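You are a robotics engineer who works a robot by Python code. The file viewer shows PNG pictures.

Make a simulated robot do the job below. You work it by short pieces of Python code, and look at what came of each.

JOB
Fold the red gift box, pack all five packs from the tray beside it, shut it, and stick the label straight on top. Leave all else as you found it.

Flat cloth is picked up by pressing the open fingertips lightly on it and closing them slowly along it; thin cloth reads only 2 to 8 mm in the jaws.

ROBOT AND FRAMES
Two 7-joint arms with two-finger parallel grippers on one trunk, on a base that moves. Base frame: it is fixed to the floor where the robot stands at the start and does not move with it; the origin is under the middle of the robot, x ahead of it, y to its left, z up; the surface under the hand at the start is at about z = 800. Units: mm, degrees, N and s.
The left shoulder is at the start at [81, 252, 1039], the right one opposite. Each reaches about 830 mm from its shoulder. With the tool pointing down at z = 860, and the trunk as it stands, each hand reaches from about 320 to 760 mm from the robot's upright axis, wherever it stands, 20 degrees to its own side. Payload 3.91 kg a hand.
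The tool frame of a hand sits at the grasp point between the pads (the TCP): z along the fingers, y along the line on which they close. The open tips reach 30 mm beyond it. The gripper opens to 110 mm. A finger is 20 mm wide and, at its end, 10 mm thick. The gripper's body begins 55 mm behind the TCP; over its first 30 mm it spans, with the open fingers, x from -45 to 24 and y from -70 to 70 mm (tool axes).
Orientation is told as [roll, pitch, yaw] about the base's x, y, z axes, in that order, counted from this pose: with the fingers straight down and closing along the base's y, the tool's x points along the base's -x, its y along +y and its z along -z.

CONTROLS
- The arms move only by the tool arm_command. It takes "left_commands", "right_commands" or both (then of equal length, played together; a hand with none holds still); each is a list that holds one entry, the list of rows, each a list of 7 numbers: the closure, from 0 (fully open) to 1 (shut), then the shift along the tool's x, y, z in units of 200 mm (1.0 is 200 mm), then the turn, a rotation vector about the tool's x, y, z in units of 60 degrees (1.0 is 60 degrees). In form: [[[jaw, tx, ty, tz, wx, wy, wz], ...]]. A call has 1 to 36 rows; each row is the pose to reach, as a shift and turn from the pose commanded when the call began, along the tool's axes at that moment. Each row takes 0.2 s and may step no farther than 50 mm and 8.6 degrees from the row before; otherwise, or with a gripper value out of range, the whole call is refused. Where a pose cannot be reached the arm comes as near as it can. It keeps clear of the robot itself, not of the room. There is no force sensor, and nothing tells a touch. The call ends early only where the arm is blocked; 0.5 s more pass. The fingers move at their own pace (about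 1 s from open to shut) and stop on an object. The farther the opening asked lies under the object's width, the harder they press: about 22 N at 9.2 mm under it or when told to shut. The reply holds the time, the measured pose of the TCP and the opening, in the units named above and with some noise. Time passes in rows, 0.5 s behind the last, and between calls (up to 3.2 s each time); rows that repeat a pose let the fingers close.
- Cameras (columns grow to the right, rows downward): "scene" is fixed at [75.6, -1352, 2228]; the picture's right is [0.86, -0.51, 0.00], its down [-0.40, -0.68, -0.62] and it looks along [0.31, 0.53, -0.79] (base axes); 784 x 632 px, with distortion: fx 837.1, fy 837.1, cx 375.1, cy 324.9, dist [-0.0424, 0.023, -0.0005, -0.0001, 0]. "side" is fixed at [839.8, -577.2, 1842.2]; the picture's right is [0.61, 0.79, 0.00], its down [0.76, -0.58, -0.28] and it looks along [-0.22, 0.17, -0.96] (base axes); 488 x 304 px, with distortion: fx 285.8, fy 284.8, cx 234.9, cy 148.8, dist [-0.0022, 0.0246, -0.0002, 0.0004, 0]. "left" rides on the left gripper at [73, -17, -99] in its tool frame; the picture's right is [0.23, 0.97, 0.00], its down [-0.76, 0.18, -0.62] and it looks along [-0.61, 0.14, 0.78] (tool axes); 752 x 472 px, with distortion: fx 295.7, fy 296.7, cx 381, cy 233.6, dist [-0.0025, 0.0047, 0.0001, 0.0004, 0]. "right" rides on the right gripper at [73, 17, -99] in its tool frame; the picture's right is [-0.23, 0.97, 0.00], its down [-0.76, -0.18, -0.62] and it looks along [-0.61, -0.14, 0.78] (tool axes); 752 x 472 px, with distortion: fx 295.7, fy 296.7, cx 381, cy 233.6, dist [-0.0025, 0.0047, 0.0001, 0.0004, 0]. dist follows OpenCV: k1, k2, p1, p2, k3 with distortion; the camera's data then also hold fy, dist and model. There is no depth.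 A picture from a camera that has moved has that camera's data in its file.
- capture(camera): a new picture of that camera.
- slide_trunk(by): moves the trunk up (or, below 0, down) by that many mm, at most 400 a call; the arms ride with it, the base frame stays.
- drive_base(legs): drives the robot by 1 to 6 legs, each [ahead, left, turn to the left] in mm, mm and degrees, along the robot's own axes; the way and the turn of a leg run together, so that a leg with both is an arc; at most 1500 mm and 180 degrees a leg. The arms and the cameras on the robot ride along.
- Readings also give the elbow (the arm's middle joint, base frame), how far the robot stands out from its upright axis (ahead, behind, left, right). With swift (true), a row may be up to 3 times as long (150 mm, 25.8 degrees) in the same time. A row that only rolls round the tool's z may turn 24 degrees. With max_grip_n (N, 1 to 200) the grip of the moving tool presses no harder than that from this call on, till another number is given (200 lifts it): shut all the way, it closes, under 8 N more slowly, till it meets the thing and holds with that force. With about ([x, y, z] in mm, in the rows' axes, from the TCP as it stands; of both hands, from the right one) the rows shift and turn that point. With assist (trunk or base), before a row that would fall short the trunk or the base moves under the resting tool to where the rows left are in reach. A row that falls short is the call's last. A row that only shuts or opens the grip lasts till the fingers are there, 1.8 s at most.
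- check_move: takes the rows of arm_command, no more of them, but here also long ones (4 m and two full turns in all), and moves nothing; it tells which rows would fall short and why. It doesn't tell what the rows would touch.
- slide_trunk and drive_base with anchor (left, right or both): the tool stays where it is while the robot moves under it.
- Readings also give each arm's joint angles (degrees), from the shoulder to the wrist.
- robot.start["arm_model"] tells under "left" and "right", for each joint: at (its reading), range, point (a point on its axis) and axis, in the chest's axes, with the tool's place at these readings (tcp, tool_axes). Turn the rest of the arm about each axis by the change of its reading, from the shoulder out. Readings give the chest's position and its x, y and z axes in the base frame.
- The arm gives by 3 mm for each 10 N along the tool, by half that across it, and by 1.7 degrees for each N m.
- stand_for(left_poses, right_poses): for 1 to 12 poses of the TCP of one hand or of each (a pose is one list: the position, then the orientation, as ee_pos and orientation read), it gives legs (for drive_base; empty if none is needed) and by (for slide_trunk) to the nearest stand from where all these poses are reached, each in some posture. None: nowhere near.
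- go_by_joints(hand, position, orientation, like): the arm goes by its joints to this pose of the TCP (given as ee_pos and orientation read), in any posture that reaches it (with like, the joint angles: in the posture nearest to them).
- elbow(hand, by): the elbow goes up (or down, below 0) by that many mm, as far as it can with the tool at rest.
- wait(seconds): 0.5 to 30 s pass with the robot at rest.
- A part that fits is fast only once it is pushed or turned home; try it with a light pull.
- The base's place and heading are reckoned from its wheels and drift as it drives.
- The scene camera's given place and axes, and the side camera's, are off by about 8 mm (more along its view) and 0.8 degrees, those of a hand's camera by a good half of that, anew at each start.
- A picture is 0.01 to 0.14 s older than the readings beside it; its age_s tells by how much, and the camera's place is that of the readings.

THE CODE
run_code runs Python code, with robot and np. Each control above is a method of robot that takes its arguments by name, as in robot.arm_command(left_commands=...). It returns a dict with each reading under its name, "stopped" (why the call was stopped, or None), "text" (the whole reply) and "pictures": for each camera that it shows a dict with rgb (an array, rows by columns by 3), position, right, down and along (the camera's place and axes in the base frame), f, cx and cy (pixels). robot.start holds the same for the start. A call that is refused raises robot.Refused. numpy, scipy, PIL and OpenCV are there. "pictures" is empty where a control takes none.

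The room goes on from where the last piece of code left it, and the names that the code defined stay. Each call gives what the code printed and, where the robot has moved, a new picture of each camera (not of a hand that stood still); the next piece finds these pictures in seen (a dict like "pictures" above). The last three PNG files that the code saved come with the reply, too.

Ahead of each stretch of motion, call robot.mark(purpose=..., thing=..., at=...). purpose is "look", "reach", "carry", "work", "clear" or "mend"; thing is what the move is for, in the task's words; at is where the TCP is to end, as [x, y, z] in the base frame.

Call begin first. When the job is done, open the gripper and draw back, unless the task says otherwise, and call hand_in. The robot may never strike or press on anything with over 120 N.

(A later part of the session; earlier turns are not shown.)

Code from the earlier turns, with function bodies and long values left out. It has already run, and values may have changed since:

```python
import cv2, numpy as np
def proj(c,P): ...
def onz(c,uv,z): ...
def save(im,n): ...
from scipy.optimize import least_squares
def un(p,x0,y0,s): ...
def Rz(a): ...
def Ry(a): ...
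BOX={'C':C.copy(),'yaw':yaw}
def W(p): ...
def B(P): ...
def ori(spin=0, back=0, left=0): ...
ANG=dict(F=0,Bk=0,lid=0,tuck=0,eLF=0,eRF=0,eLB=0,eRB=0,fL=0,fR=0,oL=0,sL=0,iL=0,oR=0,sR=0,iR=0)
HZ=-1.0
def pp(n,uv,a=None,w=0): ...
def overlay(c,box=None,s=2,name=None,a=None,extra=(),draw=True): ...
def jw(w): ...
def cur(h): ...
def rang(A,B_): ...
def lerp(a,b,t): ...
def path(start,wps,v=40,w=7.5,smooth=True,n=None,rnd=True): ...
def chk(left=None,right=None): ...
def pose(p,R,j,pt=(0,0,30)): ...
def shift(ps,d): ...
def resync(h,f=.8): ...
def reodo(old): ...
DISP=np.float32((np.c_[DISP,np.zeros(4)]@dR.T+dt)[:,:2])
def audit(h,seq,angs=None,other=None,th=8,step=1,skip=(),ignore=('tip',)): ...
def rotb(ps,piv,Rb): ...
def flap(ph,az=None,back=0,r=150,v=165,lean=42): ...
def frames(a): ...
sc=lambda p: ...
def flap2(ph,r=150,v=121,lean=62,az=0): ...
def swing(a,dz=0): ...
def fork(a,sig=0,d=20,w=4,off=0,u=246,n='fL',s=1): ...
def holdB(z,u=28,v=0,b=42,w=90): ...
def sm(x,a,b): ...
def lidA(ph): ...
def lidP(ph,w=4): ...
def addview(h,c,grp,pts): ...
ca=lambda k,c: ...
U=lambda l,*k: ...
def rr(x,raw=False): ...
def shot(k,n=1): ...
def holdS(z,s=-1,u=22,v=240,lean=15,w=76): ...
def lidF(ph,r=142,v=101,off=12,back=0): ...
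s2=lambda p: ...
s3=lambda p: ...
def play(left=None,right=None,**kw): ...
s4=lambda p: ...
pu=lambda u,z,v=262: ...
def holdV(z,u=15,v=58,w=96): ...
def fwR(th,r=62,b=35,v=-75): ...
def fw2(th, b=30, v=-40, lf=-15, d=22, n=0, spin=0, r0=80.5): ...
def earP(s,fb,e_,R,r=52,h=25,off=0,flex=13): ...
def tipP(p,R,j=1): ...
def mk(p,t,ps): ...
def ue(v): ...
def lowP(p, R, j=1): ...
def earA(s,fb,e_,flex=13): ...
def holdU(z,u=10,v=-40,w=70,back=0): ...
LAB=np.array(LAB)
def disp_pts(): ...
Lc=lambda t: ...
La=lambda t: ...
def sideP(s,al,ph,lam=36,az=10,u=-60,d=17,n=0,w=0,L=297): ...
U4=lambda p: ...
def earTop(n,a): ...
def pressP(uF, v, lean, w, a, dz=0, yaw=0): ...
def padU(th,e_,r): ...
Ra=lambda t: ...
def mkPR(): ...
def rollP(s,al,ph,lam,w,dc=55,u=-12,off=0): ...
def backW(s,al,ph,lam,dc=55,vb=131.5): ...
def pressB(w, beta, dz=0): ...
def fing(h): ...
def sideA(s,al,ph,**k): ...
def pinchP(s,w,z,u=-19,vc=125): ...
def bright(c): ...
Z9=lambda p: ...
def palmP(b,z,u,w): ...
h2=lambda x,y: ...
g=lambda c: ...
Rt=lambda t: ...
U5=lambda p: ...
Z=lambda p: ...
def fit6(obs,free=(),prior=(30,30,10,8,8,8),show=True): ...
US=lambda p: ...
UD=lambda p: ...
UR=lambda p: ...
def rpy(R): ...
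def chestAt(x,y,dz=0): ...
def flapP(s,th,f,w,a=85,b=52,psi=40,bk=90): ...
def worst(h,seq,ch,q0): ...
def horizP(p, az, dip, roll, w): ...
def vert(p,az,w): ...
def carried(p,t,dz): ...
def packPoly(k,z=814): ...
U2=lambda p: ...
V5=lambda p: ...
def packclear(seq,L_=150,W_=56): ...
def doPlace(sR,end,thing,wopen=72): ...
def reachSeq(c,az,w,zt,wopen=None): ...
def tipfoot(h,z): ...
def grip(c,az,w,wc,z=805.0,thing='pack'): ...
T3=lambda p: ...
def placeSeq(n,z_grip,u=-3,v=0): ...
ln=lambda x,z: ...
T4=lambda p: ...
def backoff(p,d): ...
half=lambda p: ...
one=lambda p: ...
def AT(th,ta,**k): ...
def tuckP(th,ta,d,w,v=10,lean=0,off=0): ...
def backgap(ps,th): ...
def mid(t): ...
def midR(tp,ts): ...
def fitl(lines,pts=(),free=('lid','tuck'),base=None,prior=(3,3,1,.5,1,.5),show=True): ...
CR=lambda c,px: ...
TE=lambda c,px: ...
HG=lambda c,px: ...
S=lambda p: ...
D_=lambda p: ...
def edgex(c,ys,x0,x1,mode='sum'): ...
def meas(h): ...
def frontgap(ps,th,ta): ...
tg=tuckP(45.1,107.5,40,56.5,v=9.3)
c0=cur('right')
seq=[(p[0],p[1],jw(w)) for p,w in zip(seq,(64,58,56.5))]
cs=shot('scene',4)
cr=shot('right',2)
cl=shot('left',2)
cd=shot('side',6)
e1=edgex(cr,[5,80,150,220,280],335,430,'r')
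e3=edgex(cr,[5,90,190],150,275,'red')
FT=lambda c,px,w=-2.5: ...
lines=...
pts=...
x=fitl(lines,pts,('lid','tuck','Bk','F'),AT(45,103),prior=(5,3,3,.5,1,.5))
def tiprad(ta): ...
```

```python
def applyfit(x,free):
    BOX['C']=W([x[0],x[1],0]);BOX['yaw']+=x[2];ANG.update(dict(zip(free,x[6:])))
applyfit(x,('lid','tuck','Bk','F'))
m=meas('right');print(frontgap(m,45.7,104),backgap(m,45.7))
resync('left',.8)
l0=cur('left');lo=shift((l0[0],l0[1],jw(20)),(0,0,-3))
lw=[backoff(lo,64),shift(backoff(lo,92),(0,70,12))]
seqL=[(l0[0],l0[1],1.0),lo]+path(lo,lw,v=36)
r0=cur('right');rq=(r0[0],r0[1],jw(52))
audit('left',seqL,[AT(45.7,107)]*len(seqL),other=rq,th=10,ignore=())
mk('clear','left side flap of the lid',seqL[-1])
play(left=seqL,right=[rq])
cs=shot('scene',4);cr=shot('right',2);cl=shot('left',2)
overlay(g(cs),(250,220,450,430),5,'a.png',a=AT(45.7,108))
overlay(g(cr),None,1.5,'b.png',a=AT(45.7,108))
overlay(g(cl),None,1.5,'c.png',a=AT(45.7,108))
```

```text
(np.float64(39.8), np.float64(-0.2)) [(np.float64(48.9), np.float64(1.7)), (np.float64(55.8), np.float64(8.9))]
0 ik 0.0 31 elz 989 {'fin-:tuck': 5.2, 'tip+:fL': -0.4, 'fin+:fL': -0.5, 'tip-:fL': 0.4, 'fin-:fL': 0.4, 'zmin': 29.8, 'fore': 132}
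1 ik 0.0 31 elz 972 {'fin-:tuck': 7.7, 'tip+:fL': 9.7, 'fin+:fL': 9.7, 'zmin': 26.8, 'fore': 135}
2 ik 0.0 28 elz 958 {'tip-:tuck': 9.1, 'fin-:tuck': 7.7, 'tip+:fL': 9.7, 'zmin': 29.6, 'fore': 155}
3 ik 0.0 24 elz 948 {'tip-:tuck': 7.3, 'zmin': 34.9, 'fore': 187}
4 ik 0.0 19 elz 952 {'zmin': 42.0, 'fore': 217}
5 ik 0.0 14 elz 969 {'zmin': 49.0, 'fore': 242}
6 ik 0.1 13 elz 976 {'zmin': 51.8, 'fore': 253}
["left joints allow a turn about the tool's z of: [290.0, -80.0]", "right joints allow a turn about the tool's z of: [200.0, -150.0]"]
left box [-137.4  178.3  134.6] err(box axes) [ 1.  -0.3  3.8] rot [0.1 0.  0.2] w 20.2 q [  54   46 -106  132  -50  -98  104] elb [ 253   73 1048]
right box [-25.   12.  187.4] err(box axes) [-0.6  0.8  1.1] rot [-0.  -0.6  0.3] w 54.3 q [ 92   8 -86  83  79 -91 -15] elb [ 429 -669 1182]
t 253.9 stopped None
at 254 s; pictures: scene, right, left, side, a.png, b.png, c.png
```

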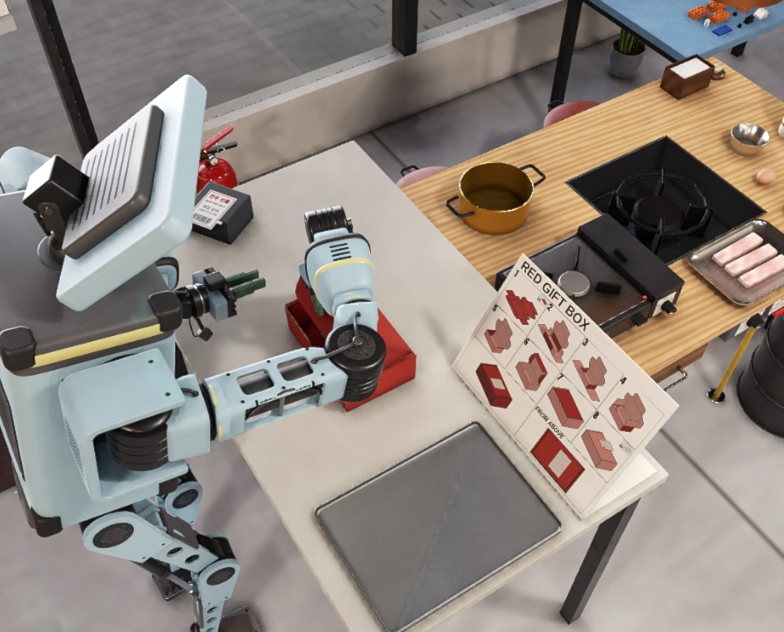

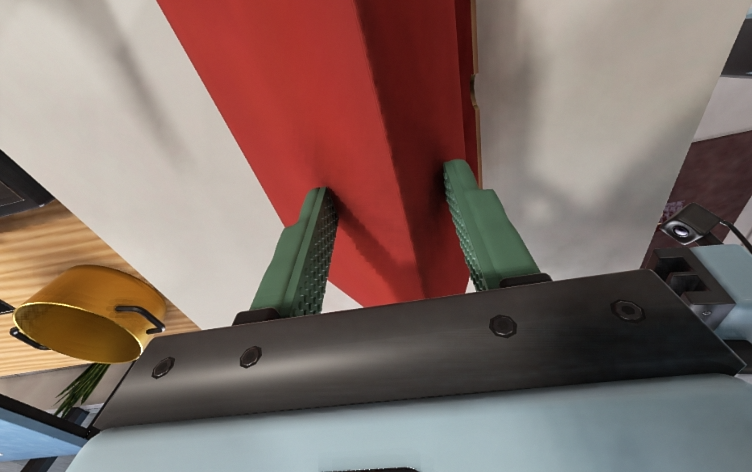

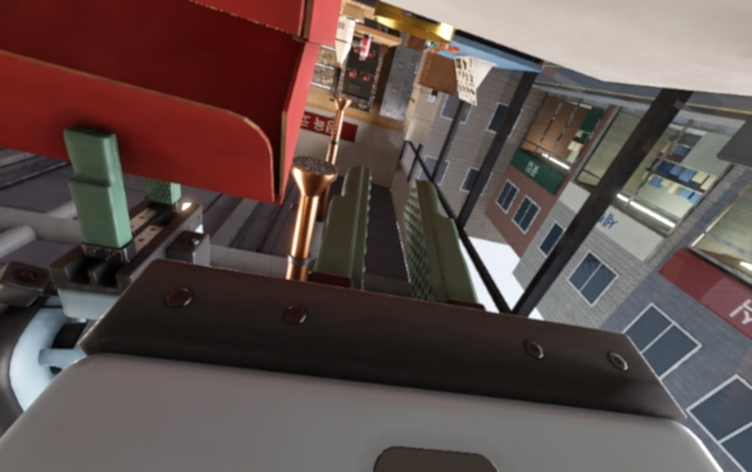

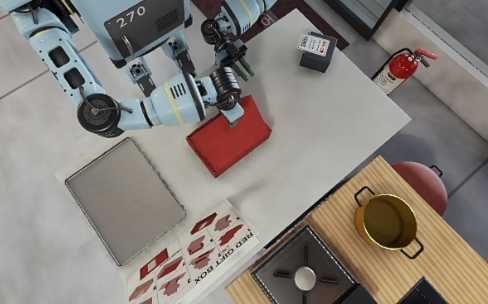

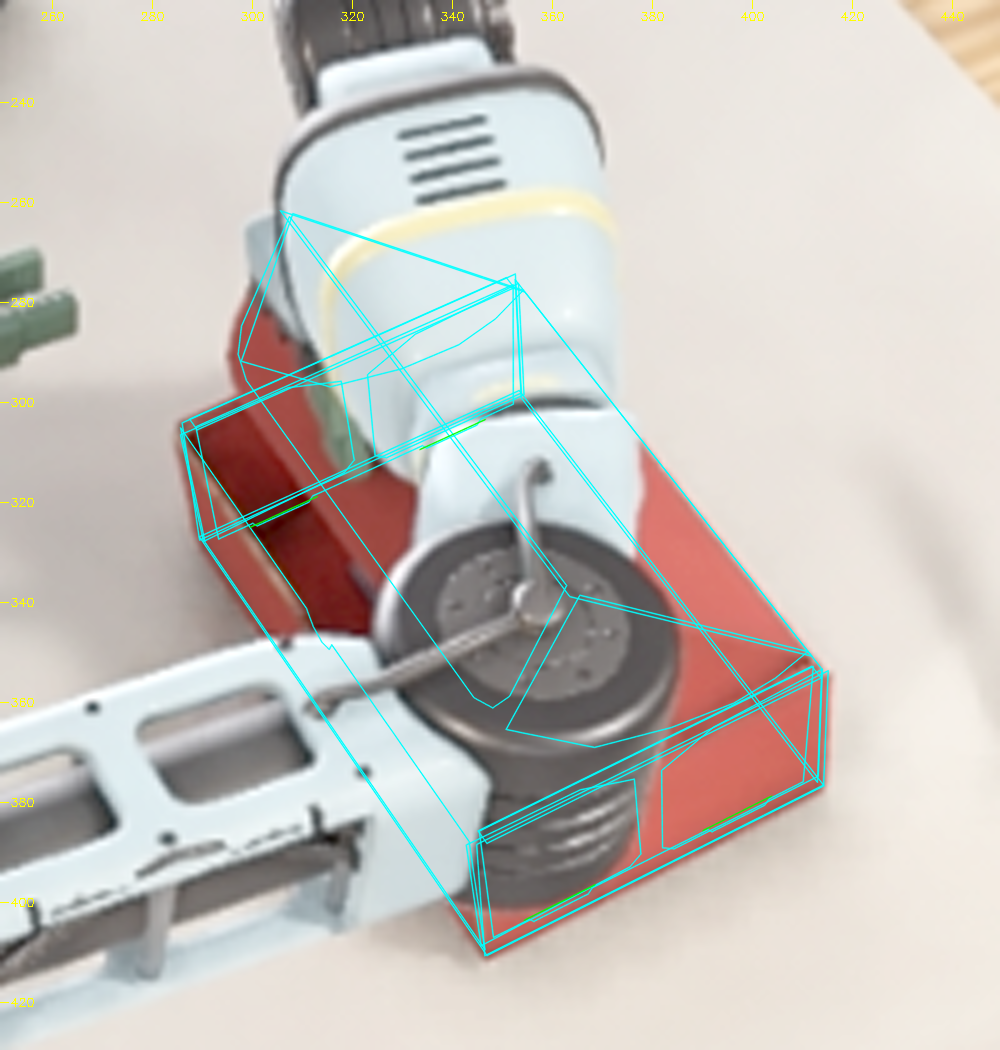

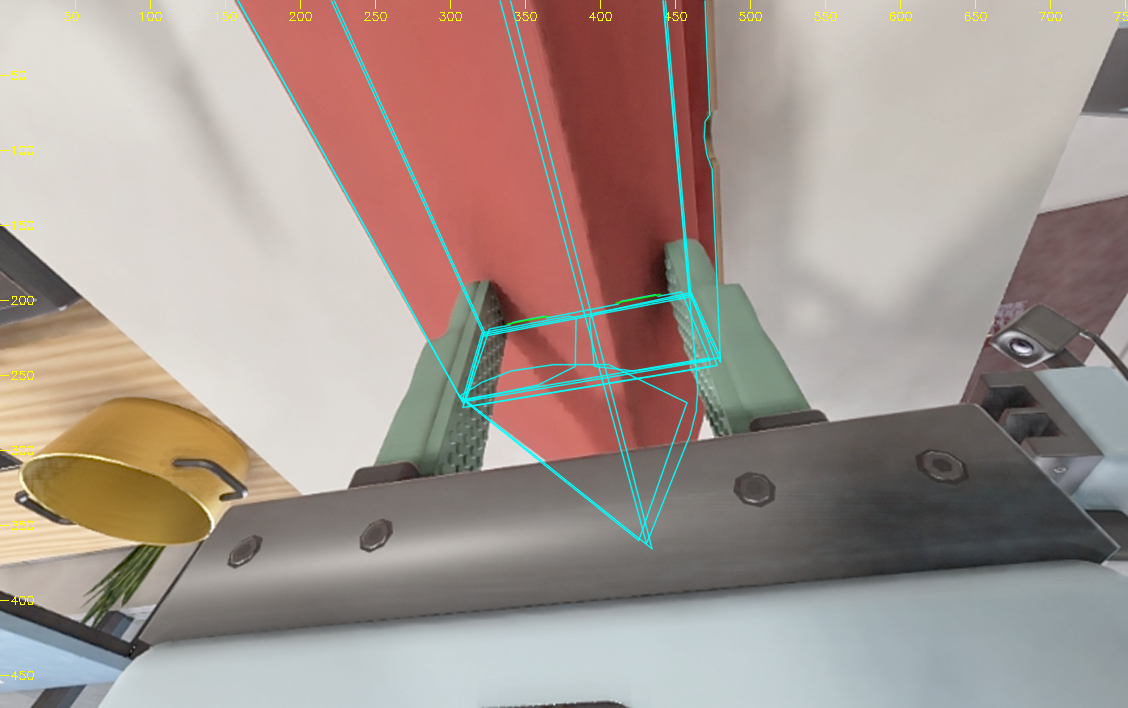

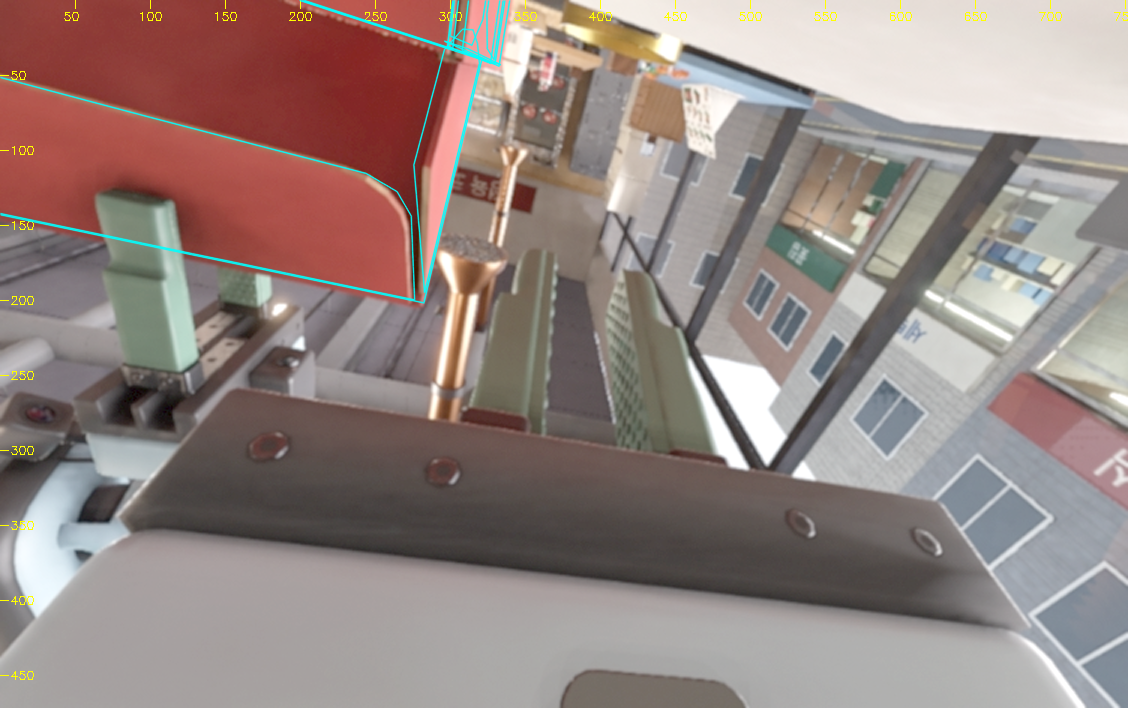

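```python
e1=edgex(cr,[5,80,150],350,410,'r');e3=edgex(cr,[5,90,190],150,275,'red');e2=edgex(cr,[5,50,120,150],450,467,'r');print(e1,e2,e3)
lines=[CR(cr,e1),TE(cr,e2),HG(cr,e3),FT(cr,[(475,2),(478,65),(482,150)]),(cr,'lid',(161,117,-2.5),(320,117,-2.5),[(327,281),(363,306)]),CR(cl,[(2,148),(190,186)])]
pts=[(cs,'oR',(-82,-128.5,-3),S((484,958))),(cs,'oR',(82,-128.5,-3),S((826,790))),(cs,'oR',(82,-208.5,-3),S((831,675))),(cs,'oL',(-82,208.5,-3),S((180,422)))]
x=fitl(lines,pts,('lid','tuck','Bk','F'),AT(44,107),prior=(3,2,1,.5,1,.5))
applyfit(x,('lid','tuck','Bk','F'))
th0=180-ANG['Bk']-ANG['lid'];ta0=ANG['tuck'];m=meas('right');print(th0,frontgap(m,th0,ta0),backgap(m,th0))
H=pp('lid',[(161,0)],ANG,HZ)[0];print(H)
r0=cur('right')
ds=[3,7,11,15,18.5,21]
seq=[rotb(r0,H,Ry(-d)) for d in ds]
print([B(p[0]).round(1) for p in seq]);print([(frontgap(p,th0-d,ta0),backgap(p,th0-d)[0]) for p,d in zip(seq,ds)][-1])
chk(right=seq);audit('right',seq,[AT(th0-d,ta0) for d in ds],other=cur('left'),th=20,ignore=())
print([pp('tuck',[(394,0)],AT(th0-d,ta0),-2.5)[0].round(1) for d in ds], pp('F',[(-162,50)],ANG,0))
```

```text
[(355.32142857141133, 5), (372.6875000000117, 80), (390.59836065575746, 150)] [(454.2187499999932, 5), (457.60389610391155, 50), (462.50000000002086, 120), (464.67647058824673, 150)] [(158.72105263158775, 5), (206.9807692307698, 90), (263.67821782179175, 190)]
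du,dv,dyaw,dz,pitch,roll [-0.3 -0.3 -0.   0.2 -0.5 -0.1] {'lid': 43.9, 'tuck': 108.6, 'Bk': 91.3, 'F': 87.5} res [ 0.2  0.3 -0.7  0.2  0.  -0.1 -0.2  0.4  0.4  0.1  0.6  0.  -0.7  0.4
 -0.6  0.8  0.8  1.2  1.2  0.2 -0.4 -0.3 -0.  -1.  -0.7]
44.87262686390794 (np.float64(39.1), np.float64(1.9)) [(np.float64(47.3), np.float64(-0.9)), (np.float64(54.3), np.float64(6.2))]
[79.76  0.   78.48]
[array([-29.6,  11.5, 180.8]), array([-36.5,  11.5, 172.9]), array([-42.8,  11.5, 164.6]), array([-48.5,  11.5, 155.8]), array([-53. ,  11.5, 147.8]), array([-55.9,  11.5, 142. ])]
((np.float64(38.5), np.float64(0.5)), (np.float64(47.3), np.float64(-2.0)))
6 rows: every row is in reach
0 ik 0.0 32 elz 1213 {'fin+:lid': 18.8, 'tip-:lid': 0.4, 'fin-:lid': 18.1, 'tip+:tuck': 2.0, 'fin+:tuck': 13.7, 'zmin': 148.9, 'fore': 135}
1 ik 0.0 33 elz 1213 {'fin+:lid': 18.8, 'tip-:lid': 0.5, 'fin-:lid': 18.2, 'tip+:tuck': 2.1, 'fin+:tuck': 13.7, 'zmin': 138.7, 'fore': 138}
2 ik 0.0 33 elz 1210 {'tip+:lid': 20.0, 'fin+:lid': 18.7, 'tip-:lid': 0.6, 'fin-:lid': 18.3, 'tip+:tuck': 2.2, 'fin+:tuck': 13.7, 'zmin': 128.2, 'fore': 140}
3 ik 0.0 33 elz 1205 {'tip+:lid': 19.9, 'fin+:lid': 18.7, 'tip-:lid': 0.7, 'fin-:lid': 18.4, 'tip+:tuck': 2.3, 'fin+:tuck': 13.8, 'zmin': 117.5, 'fore': 142}
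4 ik 0.0 33 elz 1199 {'tip+:lid': 19.9, 'fin+:lid': 18.7, 'tip-:lid': 0.8, 'fin-:lid': 18.5, 'tip+:tuck': 2.3, 'fin+:tuck': 13.8, 'zmin': 107.9, 'fore': 143}
5 ik 0.0 33 elz 1193 {'tip+:lid': 19.8, 'fin+:lid': 18.7, 'tip-:lid': 0.9, 'fin-:lid': 18.6, 'tip+:tuck': 2.4, 'fin+:tuck': 13.8, 'zmin': 101.0, 'fore': 142}
[array([-67.5,   0. , 117.3]), array([-69.9,   0. , 106.8]), array([-71.5,   0. ,  96.1]), array([-72.3,   0. ,  85.4]), array([-72.5,   0. ,  76. ]), array([-72.2,   0. ,  69.3])] [[-84.05  50.    79.47]]
at 254 s; pictures: scene, side
```

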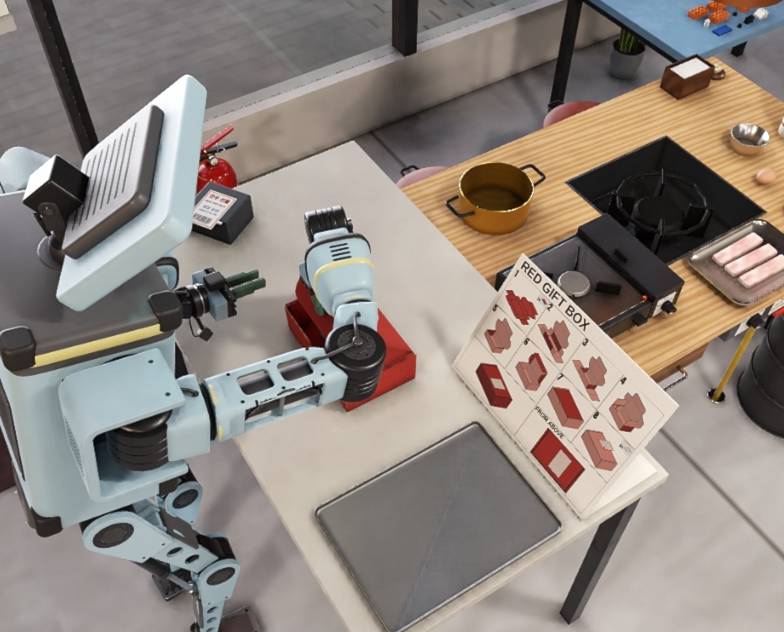

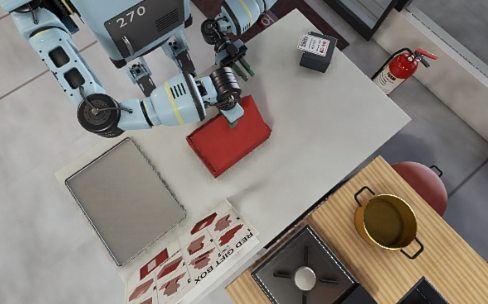

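```python
ds=[2.5,6.5,11,15.5,19.5,22]
seq=[rotb(r0,H,Ry(-d)) for d in ds]
mk('work','lid of the gift box',seq[-1])
play(right=seq)
cs=shot('scene',4);cr=shot('right',2);cl=shot('left',2)
overlay(g(cs),(250,220,450,430),5,'a.png',a=AT(23,108))
overlay(g(cr),None,1.5,'b.png',a=AT(23,108))
overlay(g(cl),None,1.5,'c.png',a=AT(23,108))
```

```text
["right joints allow a turn about the tool's z of: [220.0, -200.0]"]
left box [-136.9  178.7  134.7] err(box axes) [ 1.2 -0.2  3.9] rot [0.1 0.  0.2] w 20.2 q [  54   46 -106  132  -50  -98  104] elb [ 250   73 1050]
right box [-57.5  12.7 139.1] err(box axes) [-0.5  1.2 -0.5] rot [ 0.1 -0.4  0.2] w 54.4 q [ 90  11 -98 102  53 -84   6] elb [ 421 -687 1161]
t 255.6 stopped None
at 256 s; pictures: scene, right, side, a.png, b.png, c.png
```

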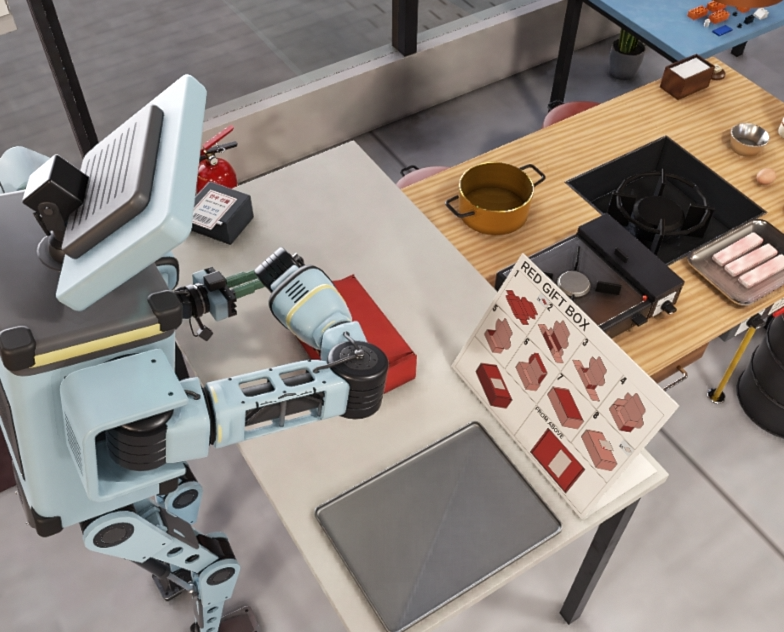

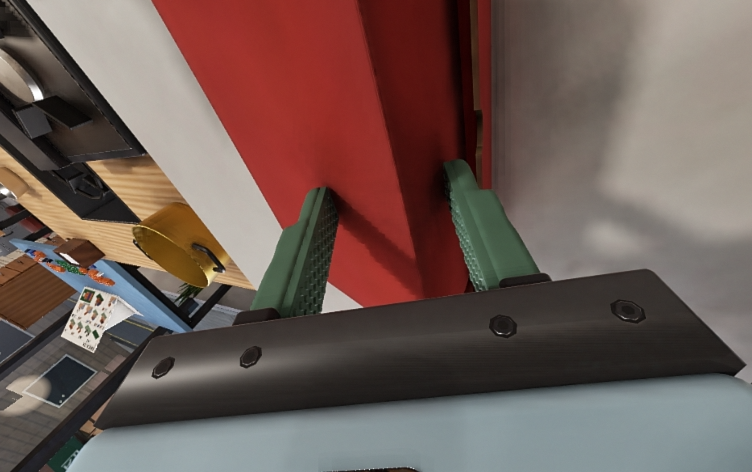

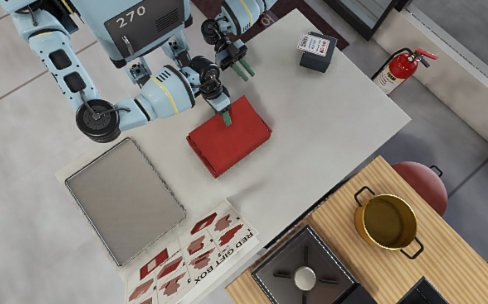

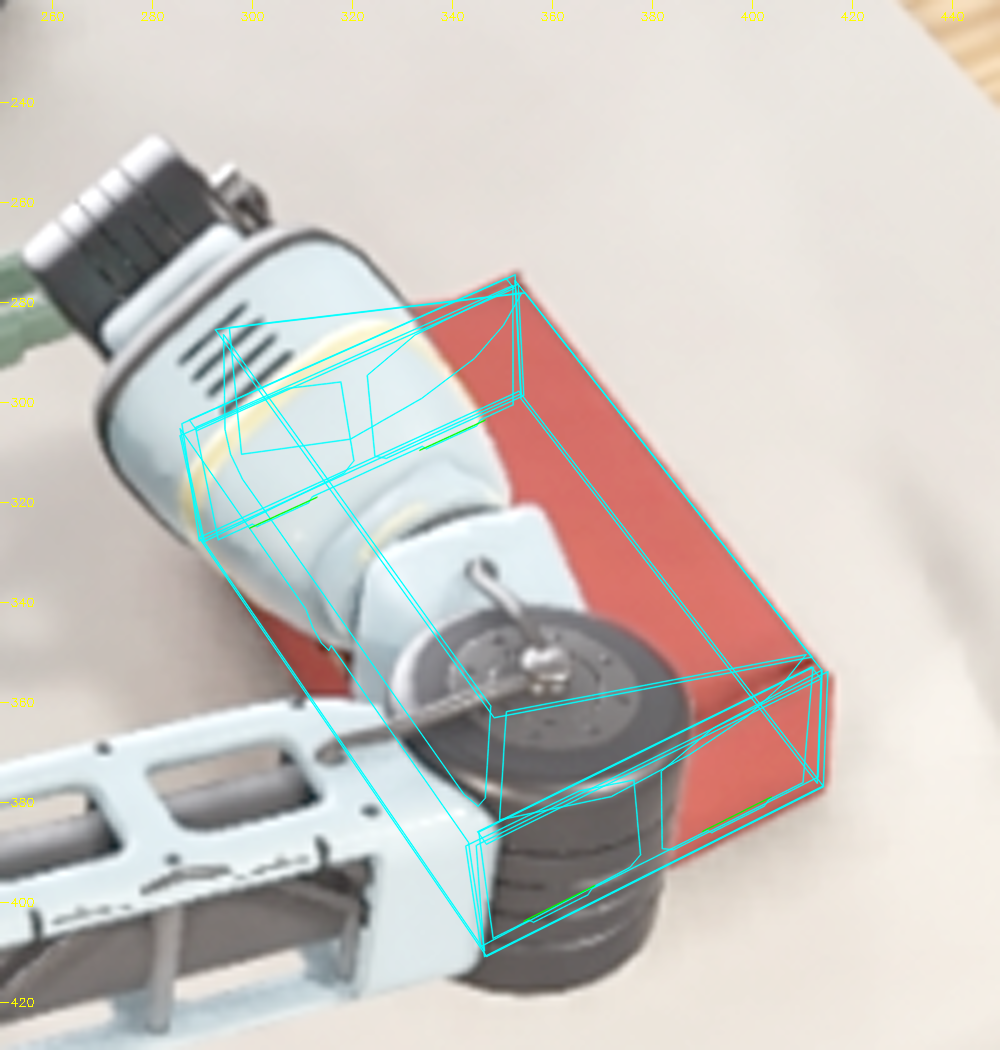

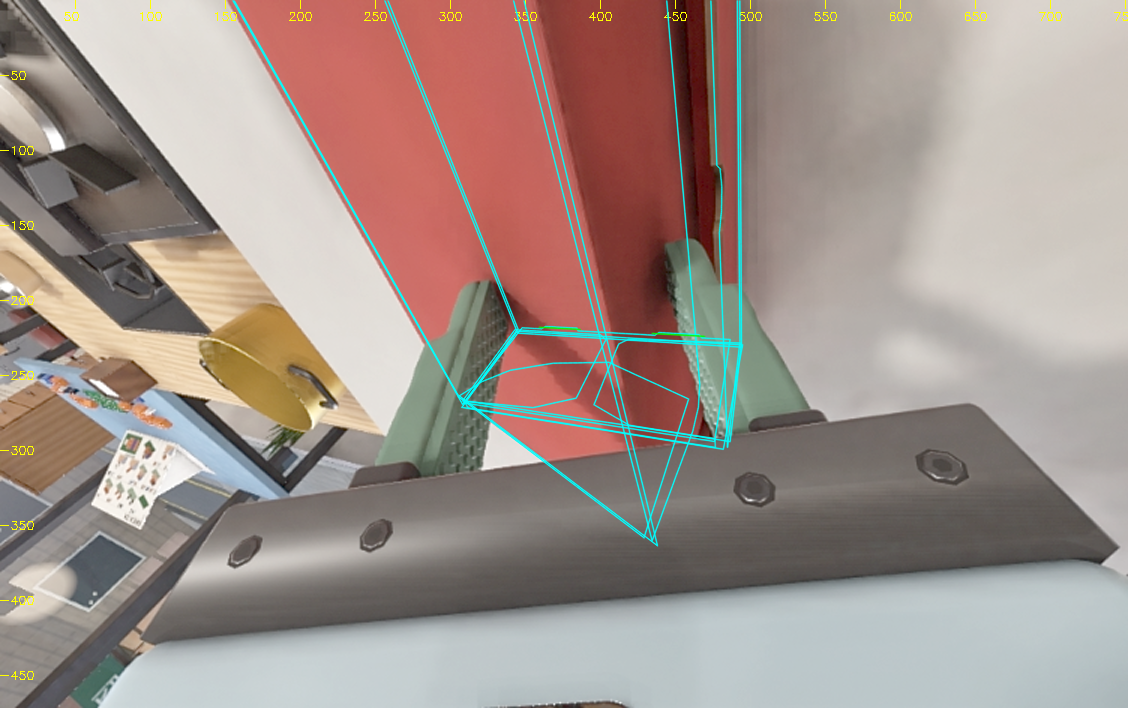

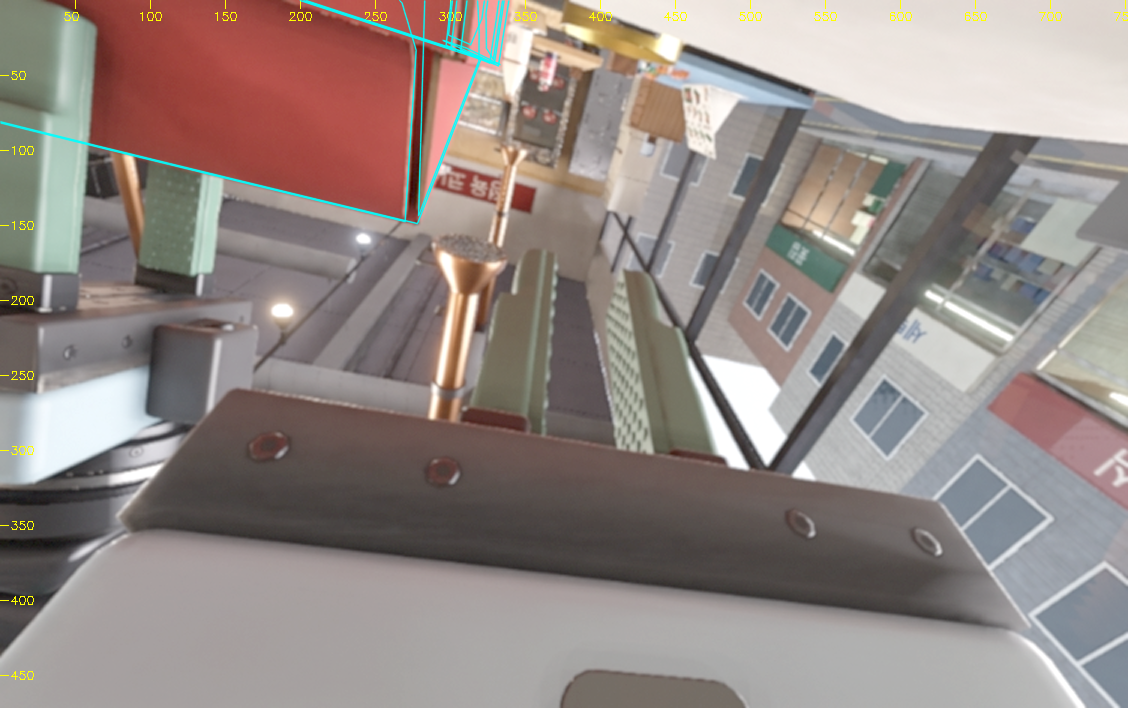

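```python
m=meas('right');print(backgap(m,23),frontgap(m,23,108))
ANG.update(Bk=90.3)
def lidP(th,lean,w,a=111.7,v=12,off=0):
    p=pp('lid',[(161+a,v)],AT(th,100),-2.5-off)[0];R=ori(90,lean);fy=np.sign((Rz(-BOX['yaw'])@R)[0,1])
    return pose(p,R,jw(w),(0,fy*w/2,30))
r0=cur('right');print(B(r0[0]),B(lidP(23,22,54.4)[0]),rang(r0[1],lidP(23,22,54.4)[1]))
seq=[rotb(r0,H,Ry(-3))]+[lidP(*k) for k in [(17,21,62),(13.5,16.5,70),(9.5,12,72),(5.5,7.5,72),(2,3.5,72),(-.5,1,72),(-1.4,0,72)]]
ths=[20,17,13.5,9.5,5.5,2,-.5,-1.4]
print([B(p[0]).round(1) for p in seq])
audit('right',seq,[AT(t,90+t*.7) for t in ths],other=cur('left'),th=12,ignore=())
mk('work','lid of the gift box',seq[-1])
play(right=seq)
cs=shot('scene',4);cr=shot('right',2);cl=shot('left',2)
overlay(g(cs),(250,220,450,430),5,'a.png',a=AT(0,90))
overlay(g(cr),None,1.5,'b.png',a=AT(0,90))
```

```text
[(np.float64(47.8), np.float64(-1.7)), (np.float64(54.8), np.float64(5.4))] (np.float64(40.0), np.float64(1.4))
[-56.98  11.51 139.6 ] [-57.19  12.   141.15] 1.0273988983467839
[array([-60. ,  11.5, 132.4]), array([-64.6,  12. , 129.5]), array([-68.8,  12. , 124.9]), array([-69.9,  12. , 120.3]), array([-69.1,  12. , 115.7]), array([-67.8,  12. , 111.6]), array([-66.7,  12. , 108.4]), array([-66.2,  12. , 107.3])]
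0 ik 0.0 31 elz 1165 {'tip+:F': 11.7, 'tip-:lid': 0.8, 'tip+:tuck': 0.5, 'zmin': 89.9, 'fore': 137}
1 ik 0.0 32 elz 1167 {'tip+:F': 9.4, 'tip-:lid': 2.2, 'tip+:tuck': 9.1, 'zmin': 86.8, 'fore': 144}
2 ik 0.0 33 elz 1166 {'tip+:F': 11.1, 'tip-:lid': 2.1, 'zmin': 83.3, 'fore': 150}
3 ik 0.0 33 elz 1165 {'tip-:lid': 2.0, 'zmin': 81.4, 'fore': 157}
4 ik 0.0 33 elz 1163 {'tip-:lid': 1.8, 'zmin': 80.0, 'fore': 164}
5 ik 0.0 33 elz 1161 {'tip-:lid': 1.7, 'zmin': 78.9, 'fore': 170}
6 ik 0.0 32 elz 1160 {'tip-:lid': 1.5, 'zmin': 77.6, 'fore': 171}
7 ik 0.0 32 elz 1160 {'tip-:lid': 1.3, 'zmin': 77.3, 'fore': 170}
["right joints allow a turn about the tool's z of: [200.0, -160.0]"]
left box [-136.8  178.4  135.1] err(box axes) [ 1.3 -0.5  4.3] rot [0.  0.1 0.1] w 20.2 q [  54   46 -106  132  -50  -98  104] elb [ 250   73 1050]
right box [-65.4  11.7 107.6] err(box axes) [ 0.8 -0.3  0.4] rot [ 0.2 -0.5  0.1] w 71.6 q [ 86   9 -93  88  73 -83 -10] elb [ 418 -674 1145]
t 257.4 stopped None
at 257 s; pictures: scene, right, side, a.png, b.png
```

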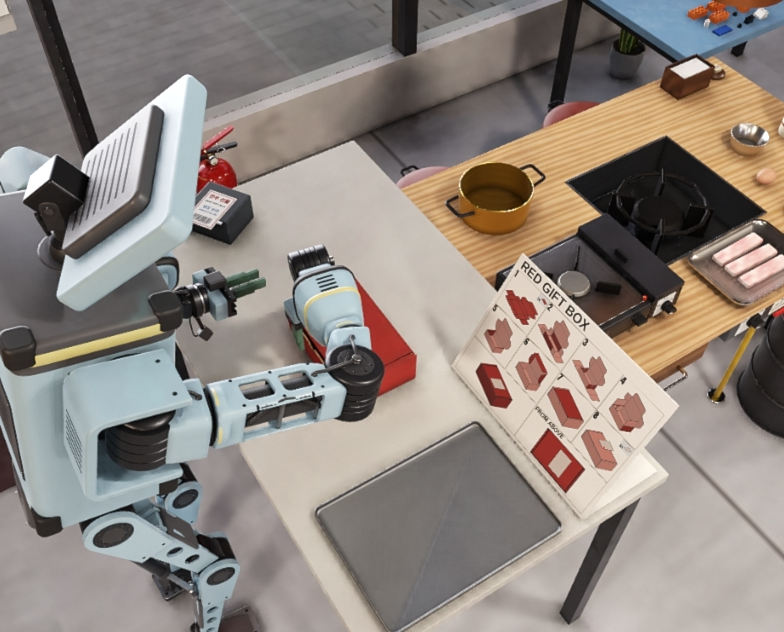

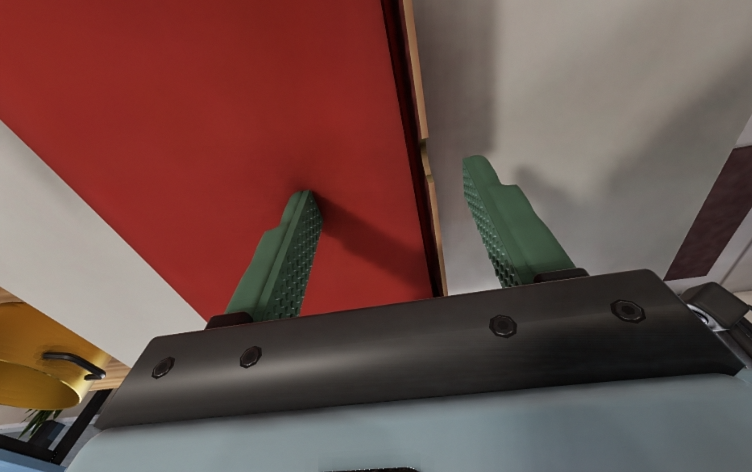

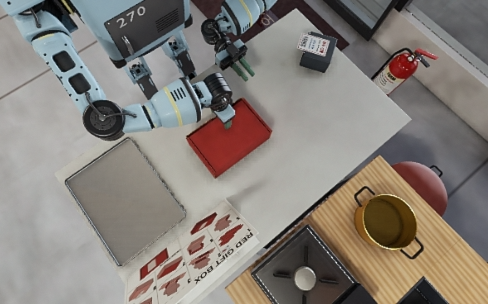

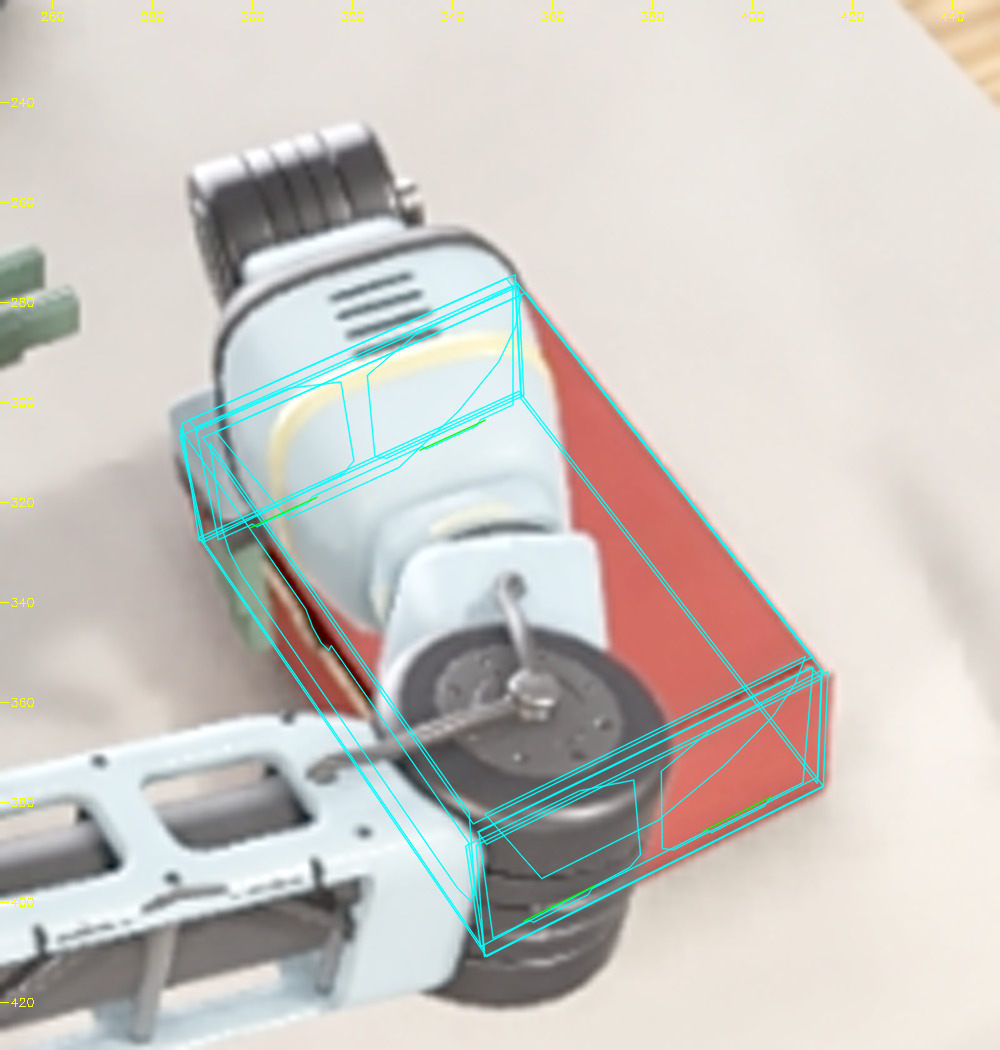

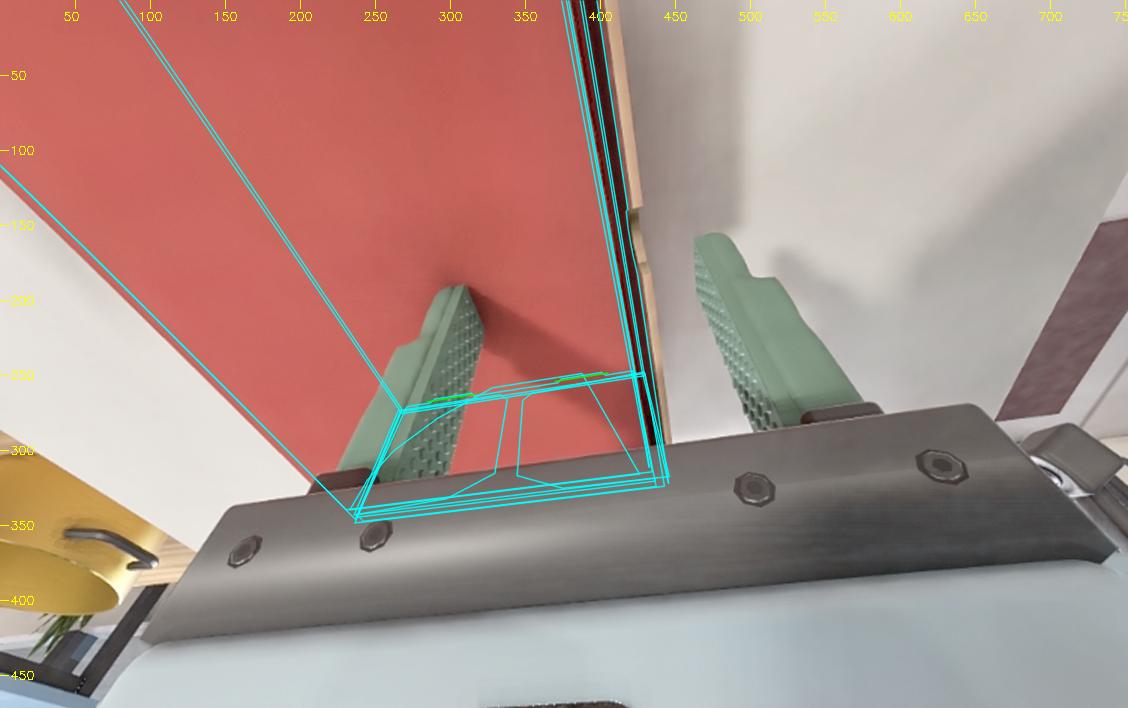

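```python
cs=shot('scene',8);cd=shot('side',8)
LABp=[np.array(p) for p in (LAB.values() if isinstance(LAB,dict) else LAB)];print(LAB,DISP)
a=overlay(cs,(175,170,270,255),10,None,draw=False)
b=overlay(cd,(285,20,350,85),13,None,draw=False)
save(a,'a.png');save(b,'b.png')
overlay(cs,(490,390,630,510),8,'c.png',draw=False)
```

```text
[[430.36  35.07 875.78]
 [387.86  94.81 880.74]
 [483.88 162.99 879.15]
 [526.68  99.59 875.57]] [[471.11  43.69]
 [556.34  93.15]
 [492.91 193.71]
 [405.44 139.46]]
at 257 s; pictures: a.png, b.png, c.png
```

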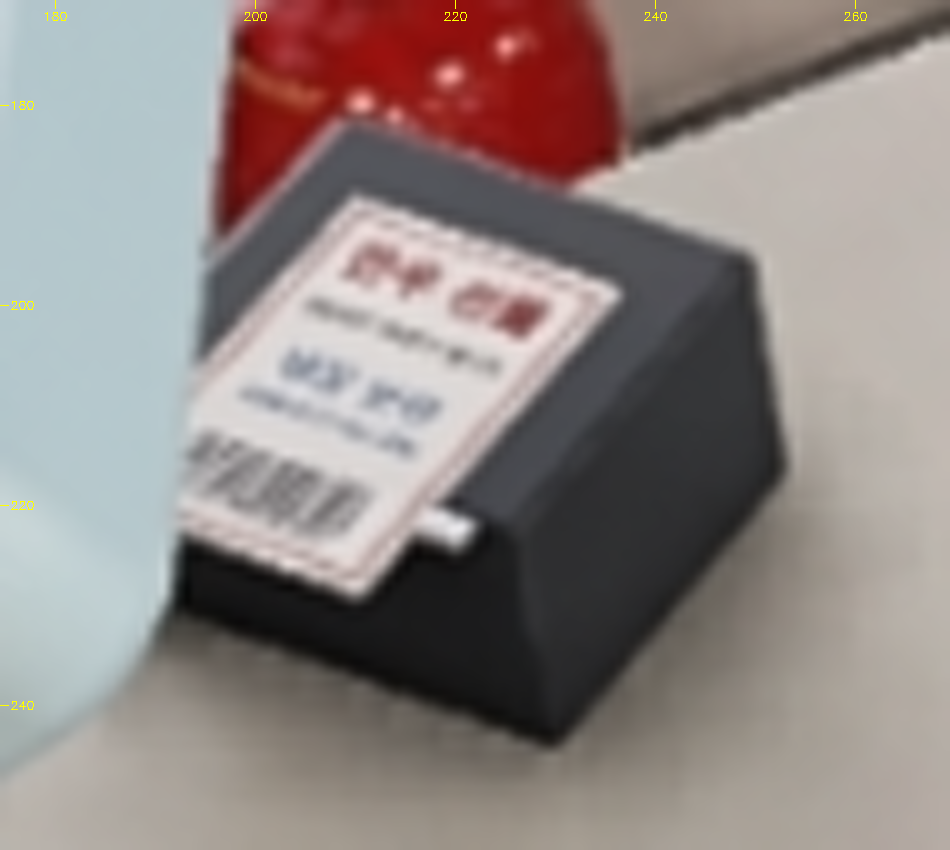

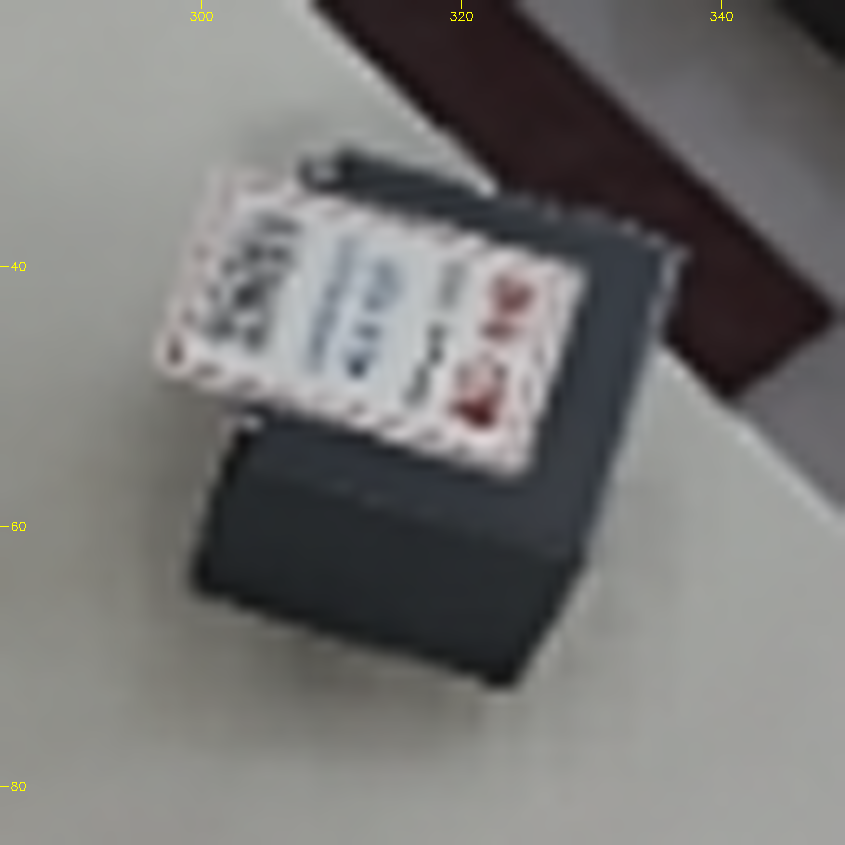

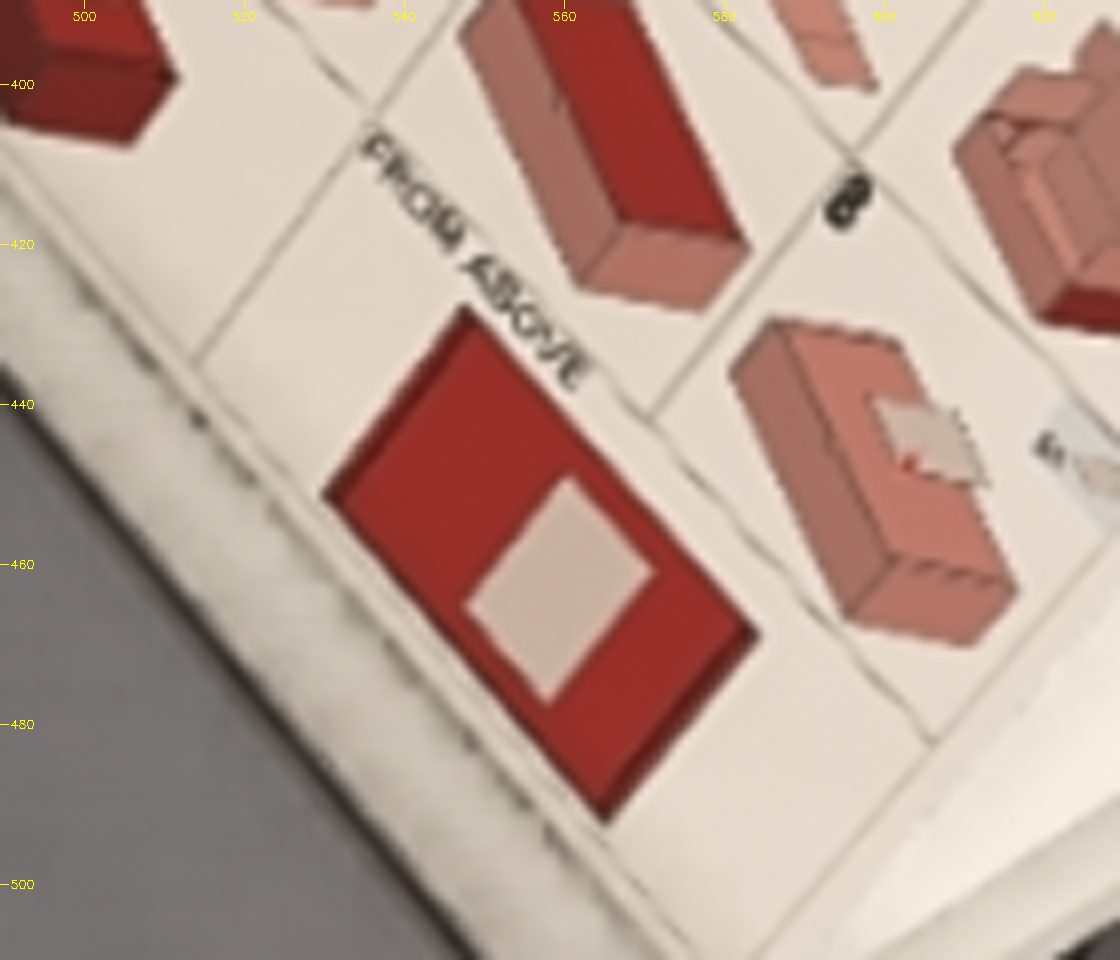

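```python
Sa=lambda p:un(p,175,170,10);Db=lambda p:un(p,285,20,13)
ob=[(cs,'A',Sa((359,602))),(cs,'C',Sa((351,192))),(cs,'D',Sa((624,293))),(cd,'A',Db((152,369))),(cd,'B',Db((210,165))),(cd,'C',Db((588,265))),(cd,'D',Db((527,477)))]
def labC(x):
    ax=np.array([np.cos(np.radians(x[3])),np.sin(np.radians(x[3])),0]);lf=np.cross([0,0,1],ax);o=x[:3]
    return {'A':o-lf*x[5]/2,'B':o+lf*x[5]/2,'C':o+lf*x[5]/2+ax*x[4],'D':o-lf*x[5]/2+ax*x[4]}
s=least_squares(lambda x:np.concatenate([proj(c,labC(x)[k][None])[0]-p for c,k,p in ob]),[409,65,878,34.7,114,76]);XL=s.x;print(XL.round(1),s.fun.round(2))
axL=np.array([np.cos(np.radians(XL[3])),np.sin(np.radians(XL[3])),0]);lfL=np.cross([0,0,1],axL)
for nm,p,z in [('bar end front',(463,540),XL[2]-4),('top front corner',(516,528),XL[2]-1),('base corner',(555,746),801)]:
    q=np.ravel(onz(cs,Sa(p),z))-XL[:3];print(nm,round(q@axL,1),round(q@lfL,1))
print('card');Hh=cv2.getPerspectiveTransform(np.float32([(467,305),(760,635),(606,823),(323,495)]),np.float32([(83,130.5),(83,-130.5),(-83,-130.5),(-83,130.5)]))
print(cv2.perspectiveTransform(np.float32([[(568,475),(655,572),(548,706),(464,606)]]),Hh).round(1))
def labP(along,up,w,dip=5,roll=-90,daz=0): return horizP(XL[:3]+axL*along+[0,0,up],XL[3]+daz,dip,roll,w)
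l0=cur('left');preL=labP(-22,2,32)
wps=[horizP((425,-70,935),18,8,-48,26),horizP((382,25,897),33,6,-88,32),preL]
seqL=path(l0,wps,v=42,w=8)
chk(left=seqL+[labP(18,0,32)])
audit('left',seqL+[labP(18,0,32)],[AT(0,90)]*40,th=20,ignore=())
```

```text
[408.1  66.1 876.4  34.3 117.4  77.9] [ 0.05  0.04 -0.03  0.52  0.06 -0.46 -0.29 -0.05  0.38 -0.25 -0.03  0.12
  0.01  0.  ]
bar end front 30.9 -47.1
top front corner 37.1 -58.3
base corner 37.8 -55.8
card
[[[ 57.2  18. ]
  [ 57.9 -59.1]
  [-59.9 -59.3]
  [-58.5  18.7]]]
14 rows: every row is in reach
0 ik 0.0 11 elz 1012 {'zmin': 51.7, 'fore': 246}
1 ik 0.0 10 elz 1011 {'zmin': 49.9, 'fore': 262}
2 ik 0.0 9 elz 1014 {'zmin': 49.4, 'fore': 275}
3 ik 0.0 9 elz 1019 {'zmin': 50.2, 'fore': 287}
4 ik 0.0 8 elz 1026 {'zmin': 51.8, 'fore': 298}
5 ik 0.0 8 elz 1032 {'zmin': 54.2, 'fore': 309}
6 ik 0.0 9 elz 1037 {'zmin': 56.3, 'fore': 318}
7 ik 0.0 10 elz 1041 {'zmin': 58.1, 'fore': 326}
8 ik 0.0 11 elz 1042 {'zmin': 52.6, 'fore': 334}
9 ik 0.0 13 elz 1042 {'zmin': 44.2, 'fore': 340}
10 ik 0.0 15 elz 1043 {'zmin': 35.4, 'fore': 345}
11 ik 0.0 20 elz 1045 {'zmin': 21.4, 'fore': 350, 'disp': 35}
12 ik 0.0 23 elz 1044 {'zmin': 12.1, 'fore': 351, 'disp': 26}
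13 ik 0.0 27 elz 1040 {'zmin': 10.1, 'fore': 339, 'disp': 15}
at 257 s; pictures: scene, side
```

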